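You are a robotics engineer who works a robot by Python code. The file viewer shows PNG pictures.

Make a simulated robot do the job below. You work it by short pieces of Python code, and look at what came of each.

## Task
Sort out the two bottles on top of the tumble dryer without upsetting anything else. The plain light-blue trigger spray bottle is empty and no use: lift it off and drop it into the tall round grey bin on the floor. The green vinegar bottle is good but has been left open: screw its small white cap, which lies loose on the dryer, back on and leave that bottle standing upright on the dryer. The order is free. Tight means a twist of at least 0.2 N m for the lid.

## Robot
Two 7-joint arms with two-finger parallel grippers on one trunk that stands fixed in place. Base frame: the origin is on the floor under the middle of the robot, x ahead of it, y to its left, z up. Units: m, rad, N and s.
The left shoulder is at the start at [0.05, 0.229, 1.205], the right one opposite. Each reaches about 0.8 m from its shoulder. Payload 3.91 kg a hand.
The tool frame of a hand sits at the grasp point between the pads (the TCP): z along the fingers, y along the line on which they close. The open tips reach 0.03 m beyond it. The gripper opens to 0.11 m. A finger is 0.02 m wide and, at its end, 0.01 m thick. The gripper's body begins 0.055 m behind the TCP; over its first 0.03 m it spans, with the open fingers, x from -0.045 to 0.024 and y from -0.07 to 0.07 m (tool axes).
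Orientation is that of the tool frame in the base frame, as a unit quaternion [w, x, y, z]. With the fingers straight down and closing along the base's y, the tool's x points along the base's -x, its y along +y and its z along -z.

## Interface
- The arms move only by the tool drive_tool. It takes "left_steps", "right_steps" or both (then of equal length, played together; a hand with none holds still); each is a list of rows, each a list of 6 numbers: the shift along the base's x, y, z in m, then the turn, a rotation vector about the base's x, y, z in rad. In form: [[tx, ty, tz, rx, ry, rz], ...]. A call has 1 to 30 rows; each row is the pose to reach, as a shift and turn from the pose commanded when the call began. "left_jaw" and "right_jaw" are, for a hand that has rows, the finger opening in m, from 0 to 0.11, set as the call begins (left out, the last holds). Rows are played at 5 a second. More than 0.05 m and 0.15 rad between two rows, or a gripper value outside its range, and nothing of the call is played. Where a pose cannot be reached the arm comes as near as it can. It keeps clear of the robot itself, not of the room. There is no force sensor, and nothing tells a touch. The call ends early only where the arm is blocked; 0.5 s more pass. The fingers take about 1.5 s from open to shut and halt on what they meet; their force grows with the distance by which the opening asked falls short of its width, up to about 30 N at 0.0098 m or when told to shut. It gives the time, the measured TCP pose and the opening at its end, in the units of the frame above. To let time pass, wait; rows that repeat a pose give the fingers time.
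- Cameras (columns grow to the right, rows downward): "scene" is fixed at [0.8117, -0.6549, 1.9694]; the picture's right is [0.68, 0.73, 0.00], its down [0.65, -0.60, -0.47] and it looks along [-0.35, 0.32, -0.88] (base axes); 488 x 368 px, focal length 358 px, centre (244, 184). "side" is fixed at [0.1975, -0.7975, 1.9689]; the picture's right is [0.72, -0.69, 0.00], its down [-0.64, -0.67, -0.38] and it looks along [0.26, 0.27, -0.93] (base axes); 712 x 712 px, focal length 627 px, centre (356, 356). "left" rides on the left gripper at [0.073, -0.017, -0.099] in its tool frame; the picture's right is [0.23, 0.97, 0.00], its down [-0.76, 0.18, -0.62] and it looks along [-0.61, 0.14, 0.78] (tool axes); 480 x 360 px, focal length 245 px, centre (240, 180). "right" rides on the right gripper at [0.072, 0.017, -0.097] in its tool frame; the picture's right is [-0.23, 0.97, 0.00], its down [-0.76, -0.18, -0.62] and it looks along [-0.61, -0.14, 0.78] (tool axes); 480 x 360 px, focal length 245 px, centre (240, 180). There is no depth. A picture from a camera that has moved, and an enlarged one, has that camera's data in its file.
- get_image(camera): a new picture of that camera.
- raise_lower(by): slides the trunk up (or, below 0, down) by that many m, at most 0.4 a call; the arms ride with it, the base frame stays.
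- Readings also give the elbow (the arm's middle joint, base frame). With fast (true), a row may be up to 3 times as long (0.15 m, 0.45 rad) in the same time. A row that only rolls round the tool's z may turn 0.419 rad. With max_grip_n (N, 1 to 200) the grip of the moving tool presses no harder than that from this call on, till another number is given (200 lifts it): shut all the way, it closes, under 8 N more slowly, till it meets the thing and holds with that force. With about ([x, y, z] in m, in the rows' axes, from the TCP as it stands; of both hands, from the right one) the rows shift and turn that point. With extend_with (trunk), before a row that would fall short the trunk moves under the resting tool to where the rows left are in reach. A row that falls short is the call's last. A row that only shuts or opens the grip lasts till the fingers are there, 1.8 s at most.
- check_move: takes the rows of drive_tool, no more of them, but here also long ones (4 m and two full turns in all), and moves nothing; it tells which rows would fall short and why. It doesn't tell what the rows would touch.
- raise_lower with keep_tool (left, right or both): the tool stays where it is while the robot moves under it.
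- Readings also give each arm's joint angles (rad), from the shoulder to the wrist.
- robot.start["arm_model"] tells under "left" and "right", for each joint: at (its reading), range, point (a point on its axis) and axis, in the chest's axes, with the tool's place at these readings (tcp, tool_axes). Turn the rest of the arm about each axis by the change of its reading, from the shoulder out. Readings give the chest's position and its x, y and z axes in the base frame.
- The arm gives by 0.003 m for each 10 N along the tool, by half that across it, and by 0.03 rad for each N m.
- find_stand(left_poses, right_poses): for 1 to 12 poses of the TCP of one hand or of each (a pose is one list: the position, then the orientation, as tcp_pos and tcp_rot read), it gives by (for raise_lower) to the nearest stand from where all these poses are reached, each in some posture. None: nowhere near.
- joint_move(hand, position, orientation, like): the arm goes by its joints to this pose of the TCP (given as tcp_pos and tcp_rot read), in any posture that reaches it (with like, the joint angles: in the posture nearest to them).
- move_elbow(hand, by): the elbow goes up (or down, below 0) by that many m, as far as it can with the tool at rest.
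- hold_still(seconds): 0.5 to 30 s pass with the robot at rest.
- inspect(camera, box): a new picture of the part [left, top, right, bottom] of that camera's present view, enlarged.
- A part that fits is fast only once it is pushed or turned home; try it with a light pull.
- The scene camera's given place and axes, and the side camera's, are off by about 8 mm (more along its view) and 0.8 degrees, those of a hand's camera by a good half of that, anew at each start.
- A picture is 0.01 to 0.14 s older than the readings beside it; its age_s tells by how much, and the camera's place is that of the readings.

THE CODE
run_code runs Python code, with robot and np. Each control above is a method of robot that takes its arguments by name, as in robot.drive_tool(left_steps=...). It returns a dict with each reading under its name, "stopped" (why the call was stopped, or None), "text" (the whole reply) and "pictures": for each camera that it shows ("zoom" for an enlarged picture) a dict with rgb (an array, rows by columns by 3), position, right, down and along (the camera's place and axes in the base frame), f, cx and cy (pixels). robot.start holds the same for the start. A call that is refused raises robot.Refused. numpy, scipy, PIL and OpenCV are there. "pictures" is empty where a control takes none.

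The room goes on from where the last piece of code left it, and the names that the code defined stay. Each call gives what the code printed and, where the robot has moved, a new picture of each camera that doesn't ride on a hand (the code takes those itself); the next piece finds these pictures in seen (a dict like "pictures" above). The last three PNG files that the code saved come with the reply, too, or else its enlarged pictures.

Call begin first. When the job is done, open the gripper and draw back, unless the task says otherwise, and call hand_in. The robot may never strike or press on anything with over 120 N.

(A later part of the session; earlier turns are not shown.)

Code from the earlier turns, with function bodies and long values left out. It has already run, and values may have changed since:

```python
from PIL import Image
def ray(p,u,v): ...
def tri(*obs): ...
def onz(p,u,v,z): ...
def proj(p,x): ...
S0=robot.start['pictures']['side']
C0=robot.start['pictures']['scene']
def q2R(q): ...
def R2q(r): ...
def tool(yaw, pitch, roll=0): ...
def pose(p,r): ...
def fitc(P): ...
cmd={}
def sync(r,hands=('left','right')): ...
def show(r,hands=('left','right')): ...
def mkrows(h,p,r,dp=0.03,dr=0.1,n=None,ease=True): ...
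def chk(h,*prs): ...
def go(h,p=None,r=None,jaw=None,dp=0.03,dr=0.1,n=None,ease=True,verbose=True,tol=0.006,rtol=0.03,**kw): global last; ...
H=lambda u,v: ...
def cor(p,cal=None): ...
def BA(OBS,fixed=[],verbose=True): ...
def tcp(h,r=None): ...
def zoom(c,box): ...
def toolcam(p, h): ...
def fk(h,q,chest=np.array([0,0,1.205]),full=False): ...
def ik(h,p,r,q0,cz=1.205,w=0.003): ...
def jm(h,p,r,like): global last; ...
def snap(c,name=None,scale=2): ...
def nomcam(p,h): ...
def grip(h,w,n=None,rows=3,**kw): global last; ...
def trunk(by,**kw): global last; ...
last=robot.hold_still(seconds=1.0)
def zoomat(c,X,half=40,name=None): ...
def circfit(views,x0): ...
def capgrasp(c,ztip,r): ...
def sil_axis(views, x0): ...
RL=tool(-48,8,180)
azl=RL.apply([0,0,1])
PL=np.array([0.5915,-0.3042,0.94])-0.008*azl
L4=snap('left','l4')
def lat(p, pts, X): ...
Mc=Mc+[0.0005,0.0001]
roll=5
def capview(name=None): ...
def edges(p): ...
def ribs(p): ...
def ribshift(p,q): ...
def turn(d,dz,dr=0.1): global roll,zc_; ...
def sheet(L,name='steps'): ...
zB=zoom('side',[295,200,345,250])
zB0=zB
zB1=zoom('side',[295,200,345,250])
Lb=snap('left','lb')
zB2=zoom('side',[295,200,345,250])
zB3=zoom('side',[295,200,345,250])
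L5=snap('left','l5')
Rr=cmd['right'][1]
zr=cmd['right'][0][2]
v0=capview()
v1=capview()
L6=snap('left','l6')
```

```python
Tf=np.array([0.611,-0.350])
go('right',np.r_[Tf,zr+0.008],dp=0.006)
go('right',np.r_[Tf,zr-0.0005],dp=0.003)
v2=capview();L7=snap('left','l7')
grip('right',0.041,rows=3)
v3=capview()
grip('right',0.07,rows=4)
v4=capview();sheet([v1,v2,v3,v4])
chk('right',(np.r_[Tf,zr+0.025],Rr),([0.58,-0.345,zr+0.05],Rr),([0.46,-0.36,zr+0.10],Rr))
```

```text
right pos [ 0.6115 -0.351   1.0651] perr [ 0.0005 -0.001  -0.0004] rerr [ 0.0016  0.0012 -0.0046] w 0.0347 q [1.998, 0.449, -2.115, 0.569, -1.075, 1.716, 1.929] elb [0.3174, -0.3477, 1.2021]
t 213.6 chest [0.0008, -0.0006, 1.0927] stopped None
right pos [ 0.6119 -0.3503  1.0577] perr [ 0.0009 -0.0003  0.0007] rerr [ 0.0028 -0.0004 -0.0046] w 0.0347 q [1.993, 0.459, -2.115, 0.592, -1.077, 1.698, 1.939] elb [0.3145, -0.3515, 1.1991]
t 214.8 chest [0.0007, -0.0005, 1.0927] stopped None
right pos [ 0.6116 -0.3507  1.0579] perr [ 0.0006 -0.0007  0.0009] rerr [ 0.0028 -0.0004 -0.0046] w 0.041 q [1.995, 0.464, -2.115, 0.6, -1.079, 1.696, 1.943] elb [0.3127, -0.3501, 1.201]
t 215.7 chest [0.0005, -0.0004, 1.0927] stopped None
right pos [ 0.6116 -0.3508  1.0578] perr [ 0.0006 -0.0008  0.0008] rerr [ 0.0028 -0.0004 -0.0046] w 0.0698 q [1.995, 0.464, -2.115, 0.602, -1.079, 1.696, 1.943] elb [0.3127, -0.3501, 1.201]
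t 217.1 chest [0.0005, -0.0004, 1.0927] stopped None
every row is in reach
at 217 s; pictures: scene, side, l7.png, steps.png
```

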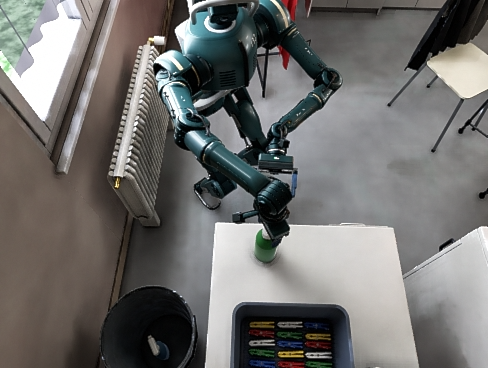

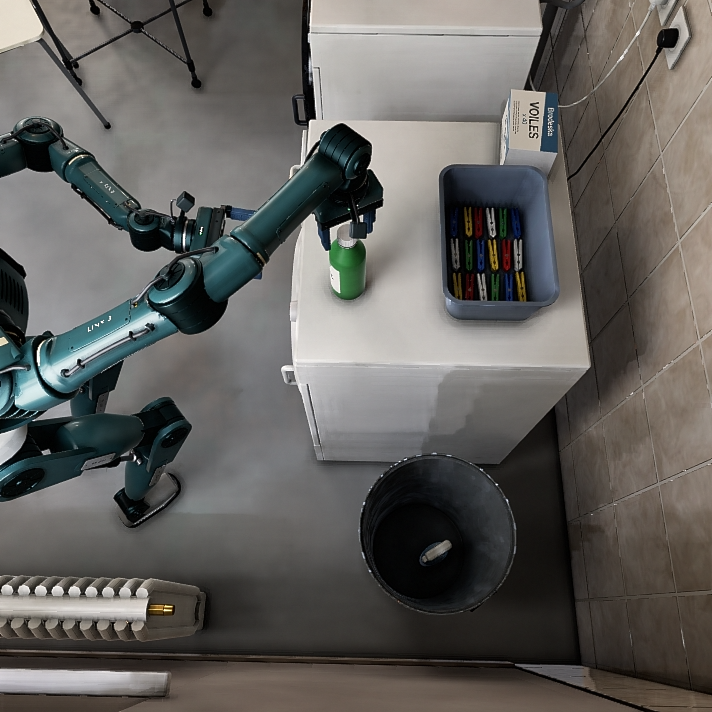

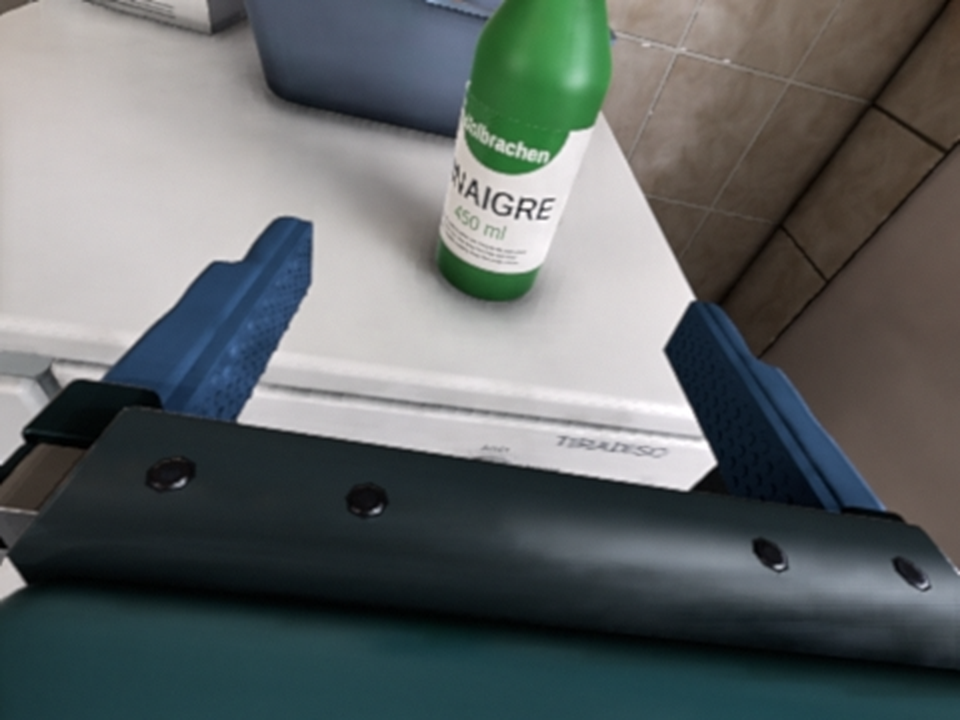

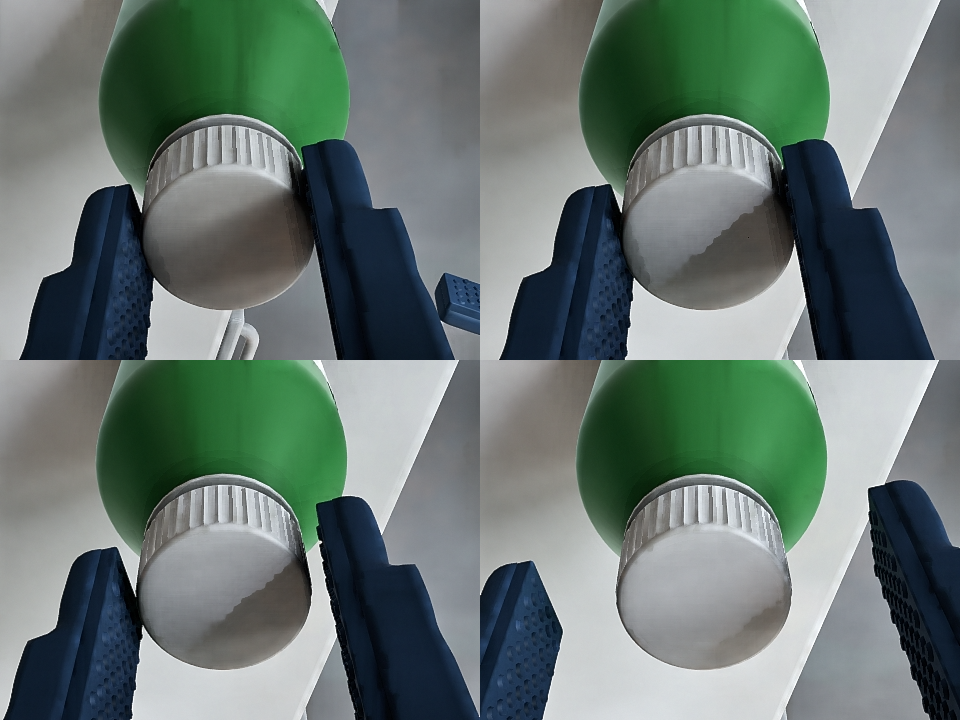

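```python
go('left',[0.45,0.08,1.02],tool(-40,10,180),dp=0.03)
go('right',np.r_[Tf,zr+0.026],dp=0.006)
go('right',[0.58,-0.345,zr+0.055],dp=0.012)
go('right',[0.42,-0.42,zr+0.09],tool(0,75,roll-30),dp=0.025,jaw=0.11)
go('right',[0.36,-0.25,zr+0.06],tool(-15,35,180),dp=0.025,dr=0.12)
last=robot.hold_still(seconds=2)
zf=zoom('side',[305,200,405,310]);Image.fromarray(zf['rgb']).save('zf.png')
zb3=zoom('side',[350,445,530,625]);Image.fromarray(np.clip(zb3['rgb'].astype(float)*1.8,0,255).astype(np.uint8)).save('zbin.png')
Rf=zoomat('right',[0.611,-0.35,1.0],half=60,name='rf')
```

```text
left pos [0.451  0.0807 1.0185] perr [ 0.001   0.0007 -0.0015] rerr [-0.0014  0.0007  0.0013] w 0.1101 q [1.356, 1.045, -1.513, 2.389, 0.105, -0.661, -1.78] elb [0.219, 0.488, 1.0567]
t 220.6 chest [0.0005, -0.0004, 1.0927] stopped None
right pos [ 0.611  -0.3497  1.0846] perr [0.     0.0003 0.0011] rerr [ 0.0028 -0.0004 -0.0046] w 0.0698 q [2.005, 0.407, -2.107, 0.476, -1.079, 1.768, 1.888] elb [0.3179, -0.3354, 1.2059]
t 222.5 chest [0.0005, -0.0003, 1.0927] stopped None
right pos [ 0.5788 -0.3452  1.1129] perr [-0.0012 -0.0002  0.0004] rerr [ 0.0028 -0.0004 -0.0046] w 0.0698 q [2.154, 0.52, -2.154, 0.752, -1.04, 1.763, 2.014] elb [0.2908, -0.367, 1.2363]
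t 224.2 chest [-0.0004, -0.0013, 1.0932] stopped None
right pos [ 0.419  -0.4204  1.1486] perr [-0.001  -0.0004  0.0011] rerr [ 0.0041  0.0024 -0.0067] w 0.1098 q [2.621, 1.218, -2.091, 1.648, -1.297, 1.782, 1.747] elb [0.1194, -0.5133, 1.1927]
t 226.9 chest [-0.0005, -0.0011, 1.0932] stopped None
NOTE ['right hand out of reach, approached as far as the arm can: row 15 (row 15: joint 4 at its end (1 is at the shoulder); short by 0.009 m and 0.052 rad)']
STOPPED/SHORT time: 230.1
left_tcp_pos: [0.451, 0.0808, 1.0184]
left_tcp_rot: [0.22, 0.72, -0.261, 0.604]
left_grip_width: 0.1101
left_joint angles: [1.36, 1.045, -1.513, 2.389, 0.11, -0.661, -1.782]
left_elbow: [0.222, 0.4883, 1.0575]
right_tcp_pos: [0.3659, -0.2652, 1.121]
right_tcp_rot: [0.046, 0.885, -0.166, 0.433]
right_grip_width: 0.1098
right_joint angles: [2.602, 1.159, -1.922, 2.51, -1.756, 1.621, 1.62]
right_elbow: [0.1298, -0.5077, 1.2095]
right hand out of reach, approached as far as the arm can: row 15 (row 15: joint 4 at its end (1 is at the shoulder); short by 0.009 m and 0.052 rad)
right joints allow a turn about the tool's z of: [1.396, -4.538]
trunk travel left (down, up): [-0.312, 0.191]
chest position: [-0.0005, -0.0012, 1.0931]
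chest axes: [[1.0, 0.0, -0.0001], [0.0, 1.0, 0.0], [0.0001, 0.0, 1.0]]
right pos [ 0.3659 -0.2652  1.121 ] perr [ 0.0059 -0.0152  0.0035] rerr [ 0.0775  0.0394 -0.077 ] w 0.1098 q [2.602, 1.159, -1.922, 2.51, -1.756, 1.621, 1.62] elb [0.1298, -0.5077, 1.2095]
t 230.1 chest [-0.0005, -0.0012, 1.0931] stopped None
Traceback (most recent call last):
  File "code56", line 6, in <module>
    go('right',[0.36,-0.25,zr+0.06],tool(-15,35,180),dp=0.025,dr=0.12)
    ~~^^^^^^^^^^^^^^^^^^^^^^^^^^^^^^^^^^^^^^^^^^^^^^^^^^^^^^^^^^^^^^^^
  File "code7", line 18, in go
    print('STOPPED/SHORT',last['text']);show(last,(h,));sync(last,(h,));raise RuntimeError('stopped')
                                                                        ^^^^^^^^^^^^^^^^^^^^^^^^^^^^^
RuntimeError: stopped
at 230 s; pictures: scene, side
```

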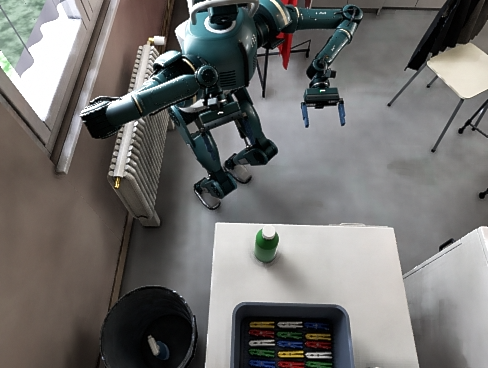

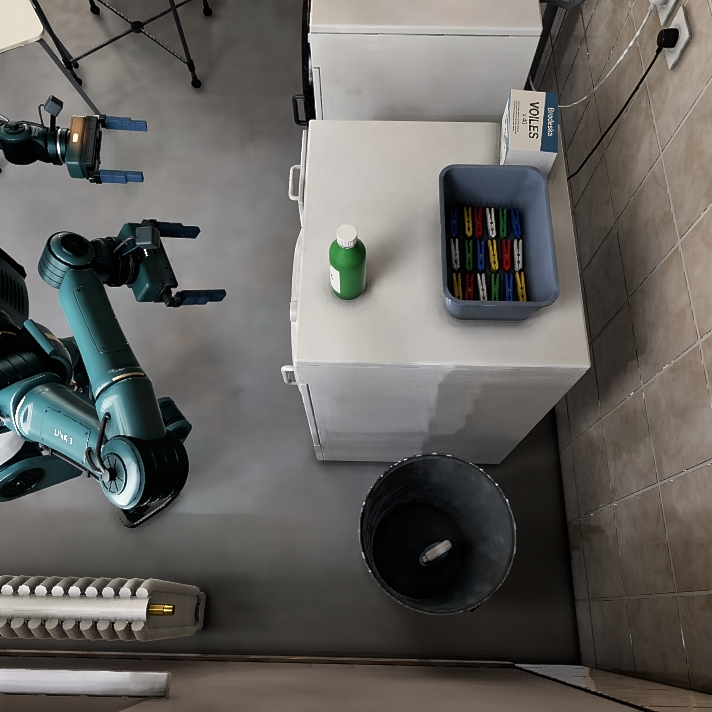

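```python
go('right',cmd['right'][0]+[0.03,-0.03,0],dp=0.02)
last=robot.hold_still(seconds=3)
zf=zoom('side',[300,205,400,305]);zb3=zoom('side',[350,445,530,625])
Image.fromarray(np.hstack([zf['rgb'],np.clip(zb3['rgb'].astype(float)*1.8,0,255).astype(np.uint8)])).save('zf.png')
Rf=zoomat('right',[0.611,-0.35,0.97],half=70,name='rf')
Sf=robot.get_image(camera='side')['pictures']['side']
d=np.abs(Sf['rgb'].astype(int)-S0['rgb'].astype(int)).max(2)
Image.fromarray(np.clip(d*3,0,255).astype(np.uint8)).save('diff.png')
print(tri((cor(S0),347,234),(cor(C0),269,231)))
```

```text
right pos [ 0.3956 -0.2944  1.121 ] perr [-0.0003  0.0008  0.    ] rerr [-0.0006  0.002  -0.0027] w 0.1098 q [2.552, 1.241, -1.955, 2.423, -1.85, 1.571, 1.47] elb [0.1237, -0.5159, 1.1861]
t 231.3 chest [-0.0005, -0.0012, 1.0931] stopped None
(array([ 0.6118, -0.3489,  1.0356]), [0.0010115566230751696, 0.001011556623075353])
at 234 s; pictures: scene, side, zf.png, rf.png, diff.png
```

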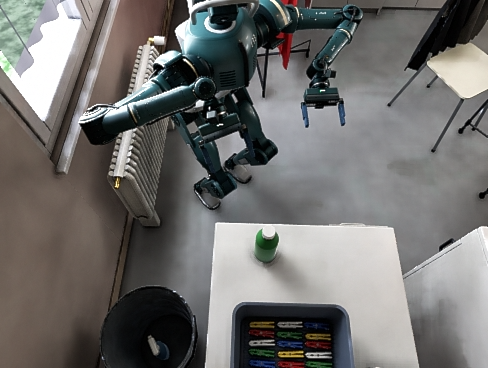

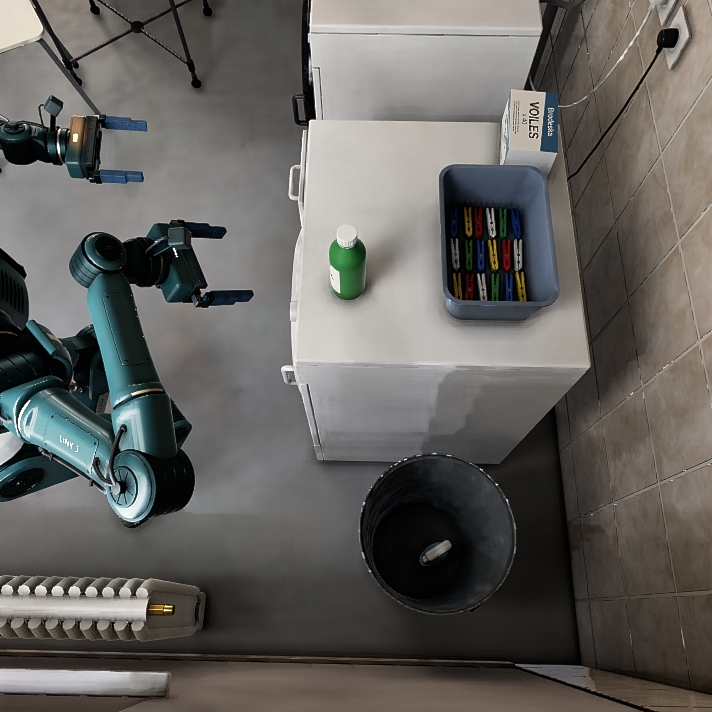

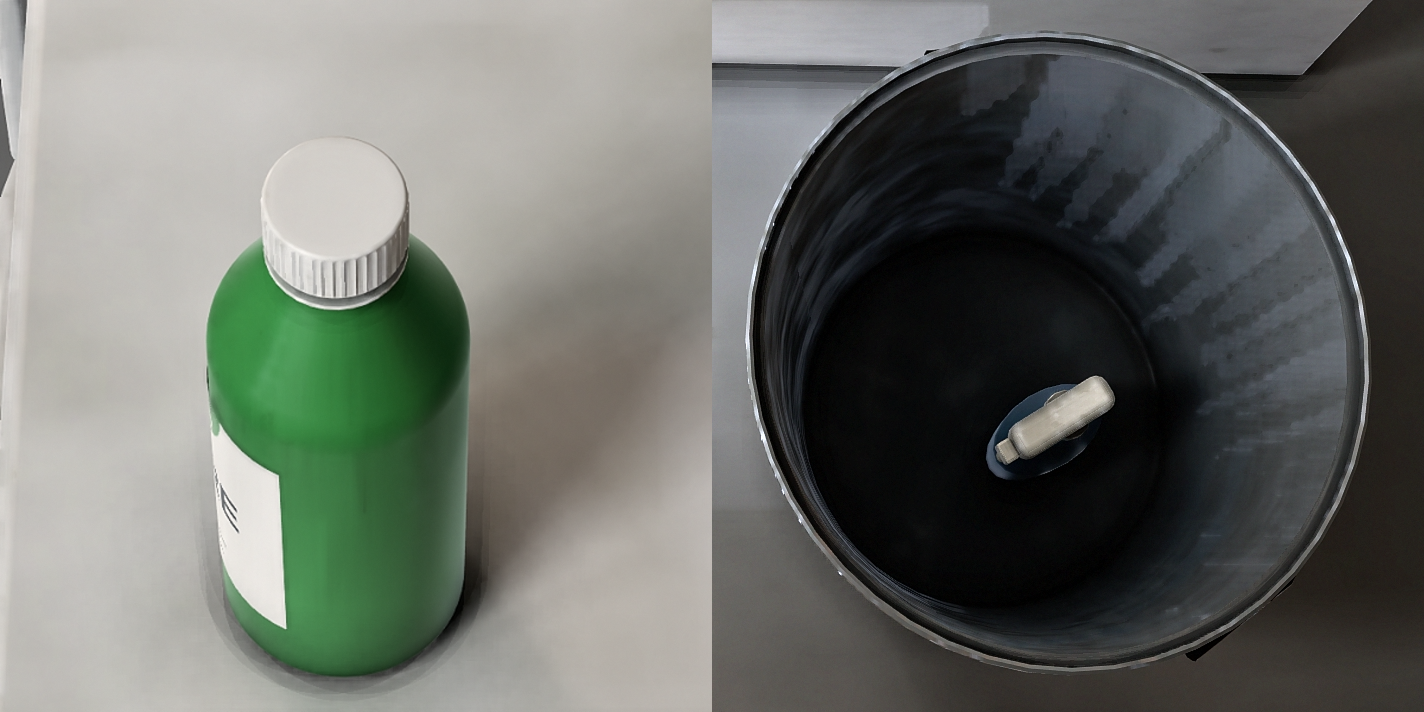

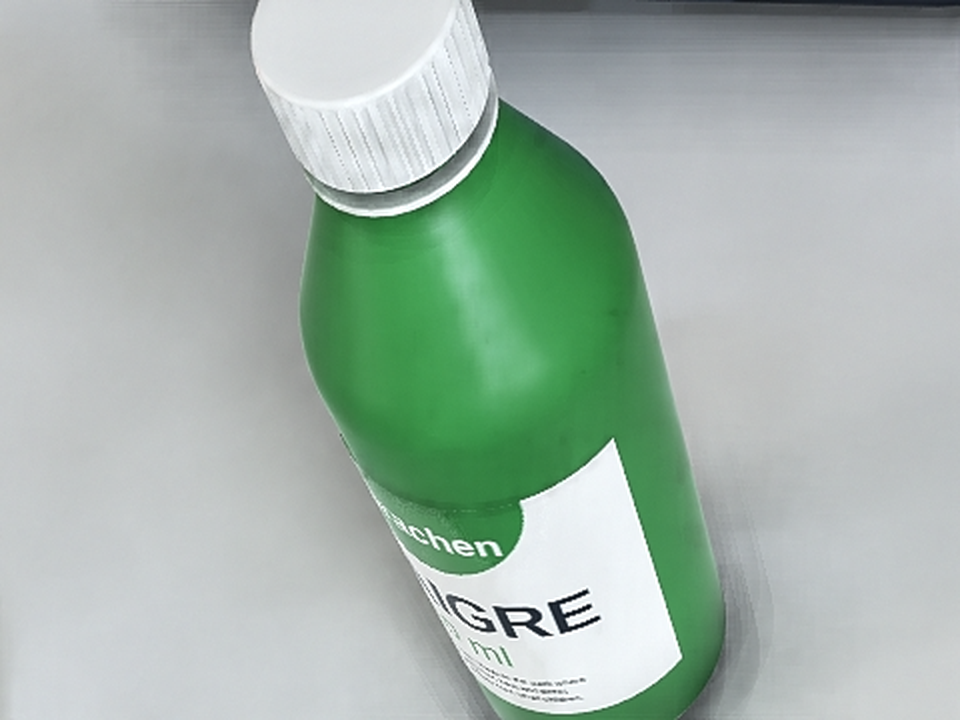

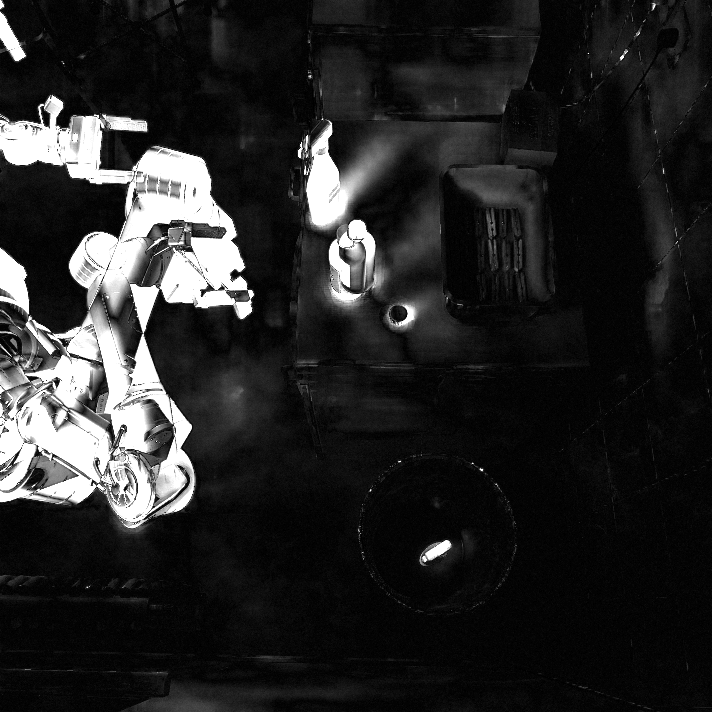

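Request:
hand_in()

```text
Handed in.
```

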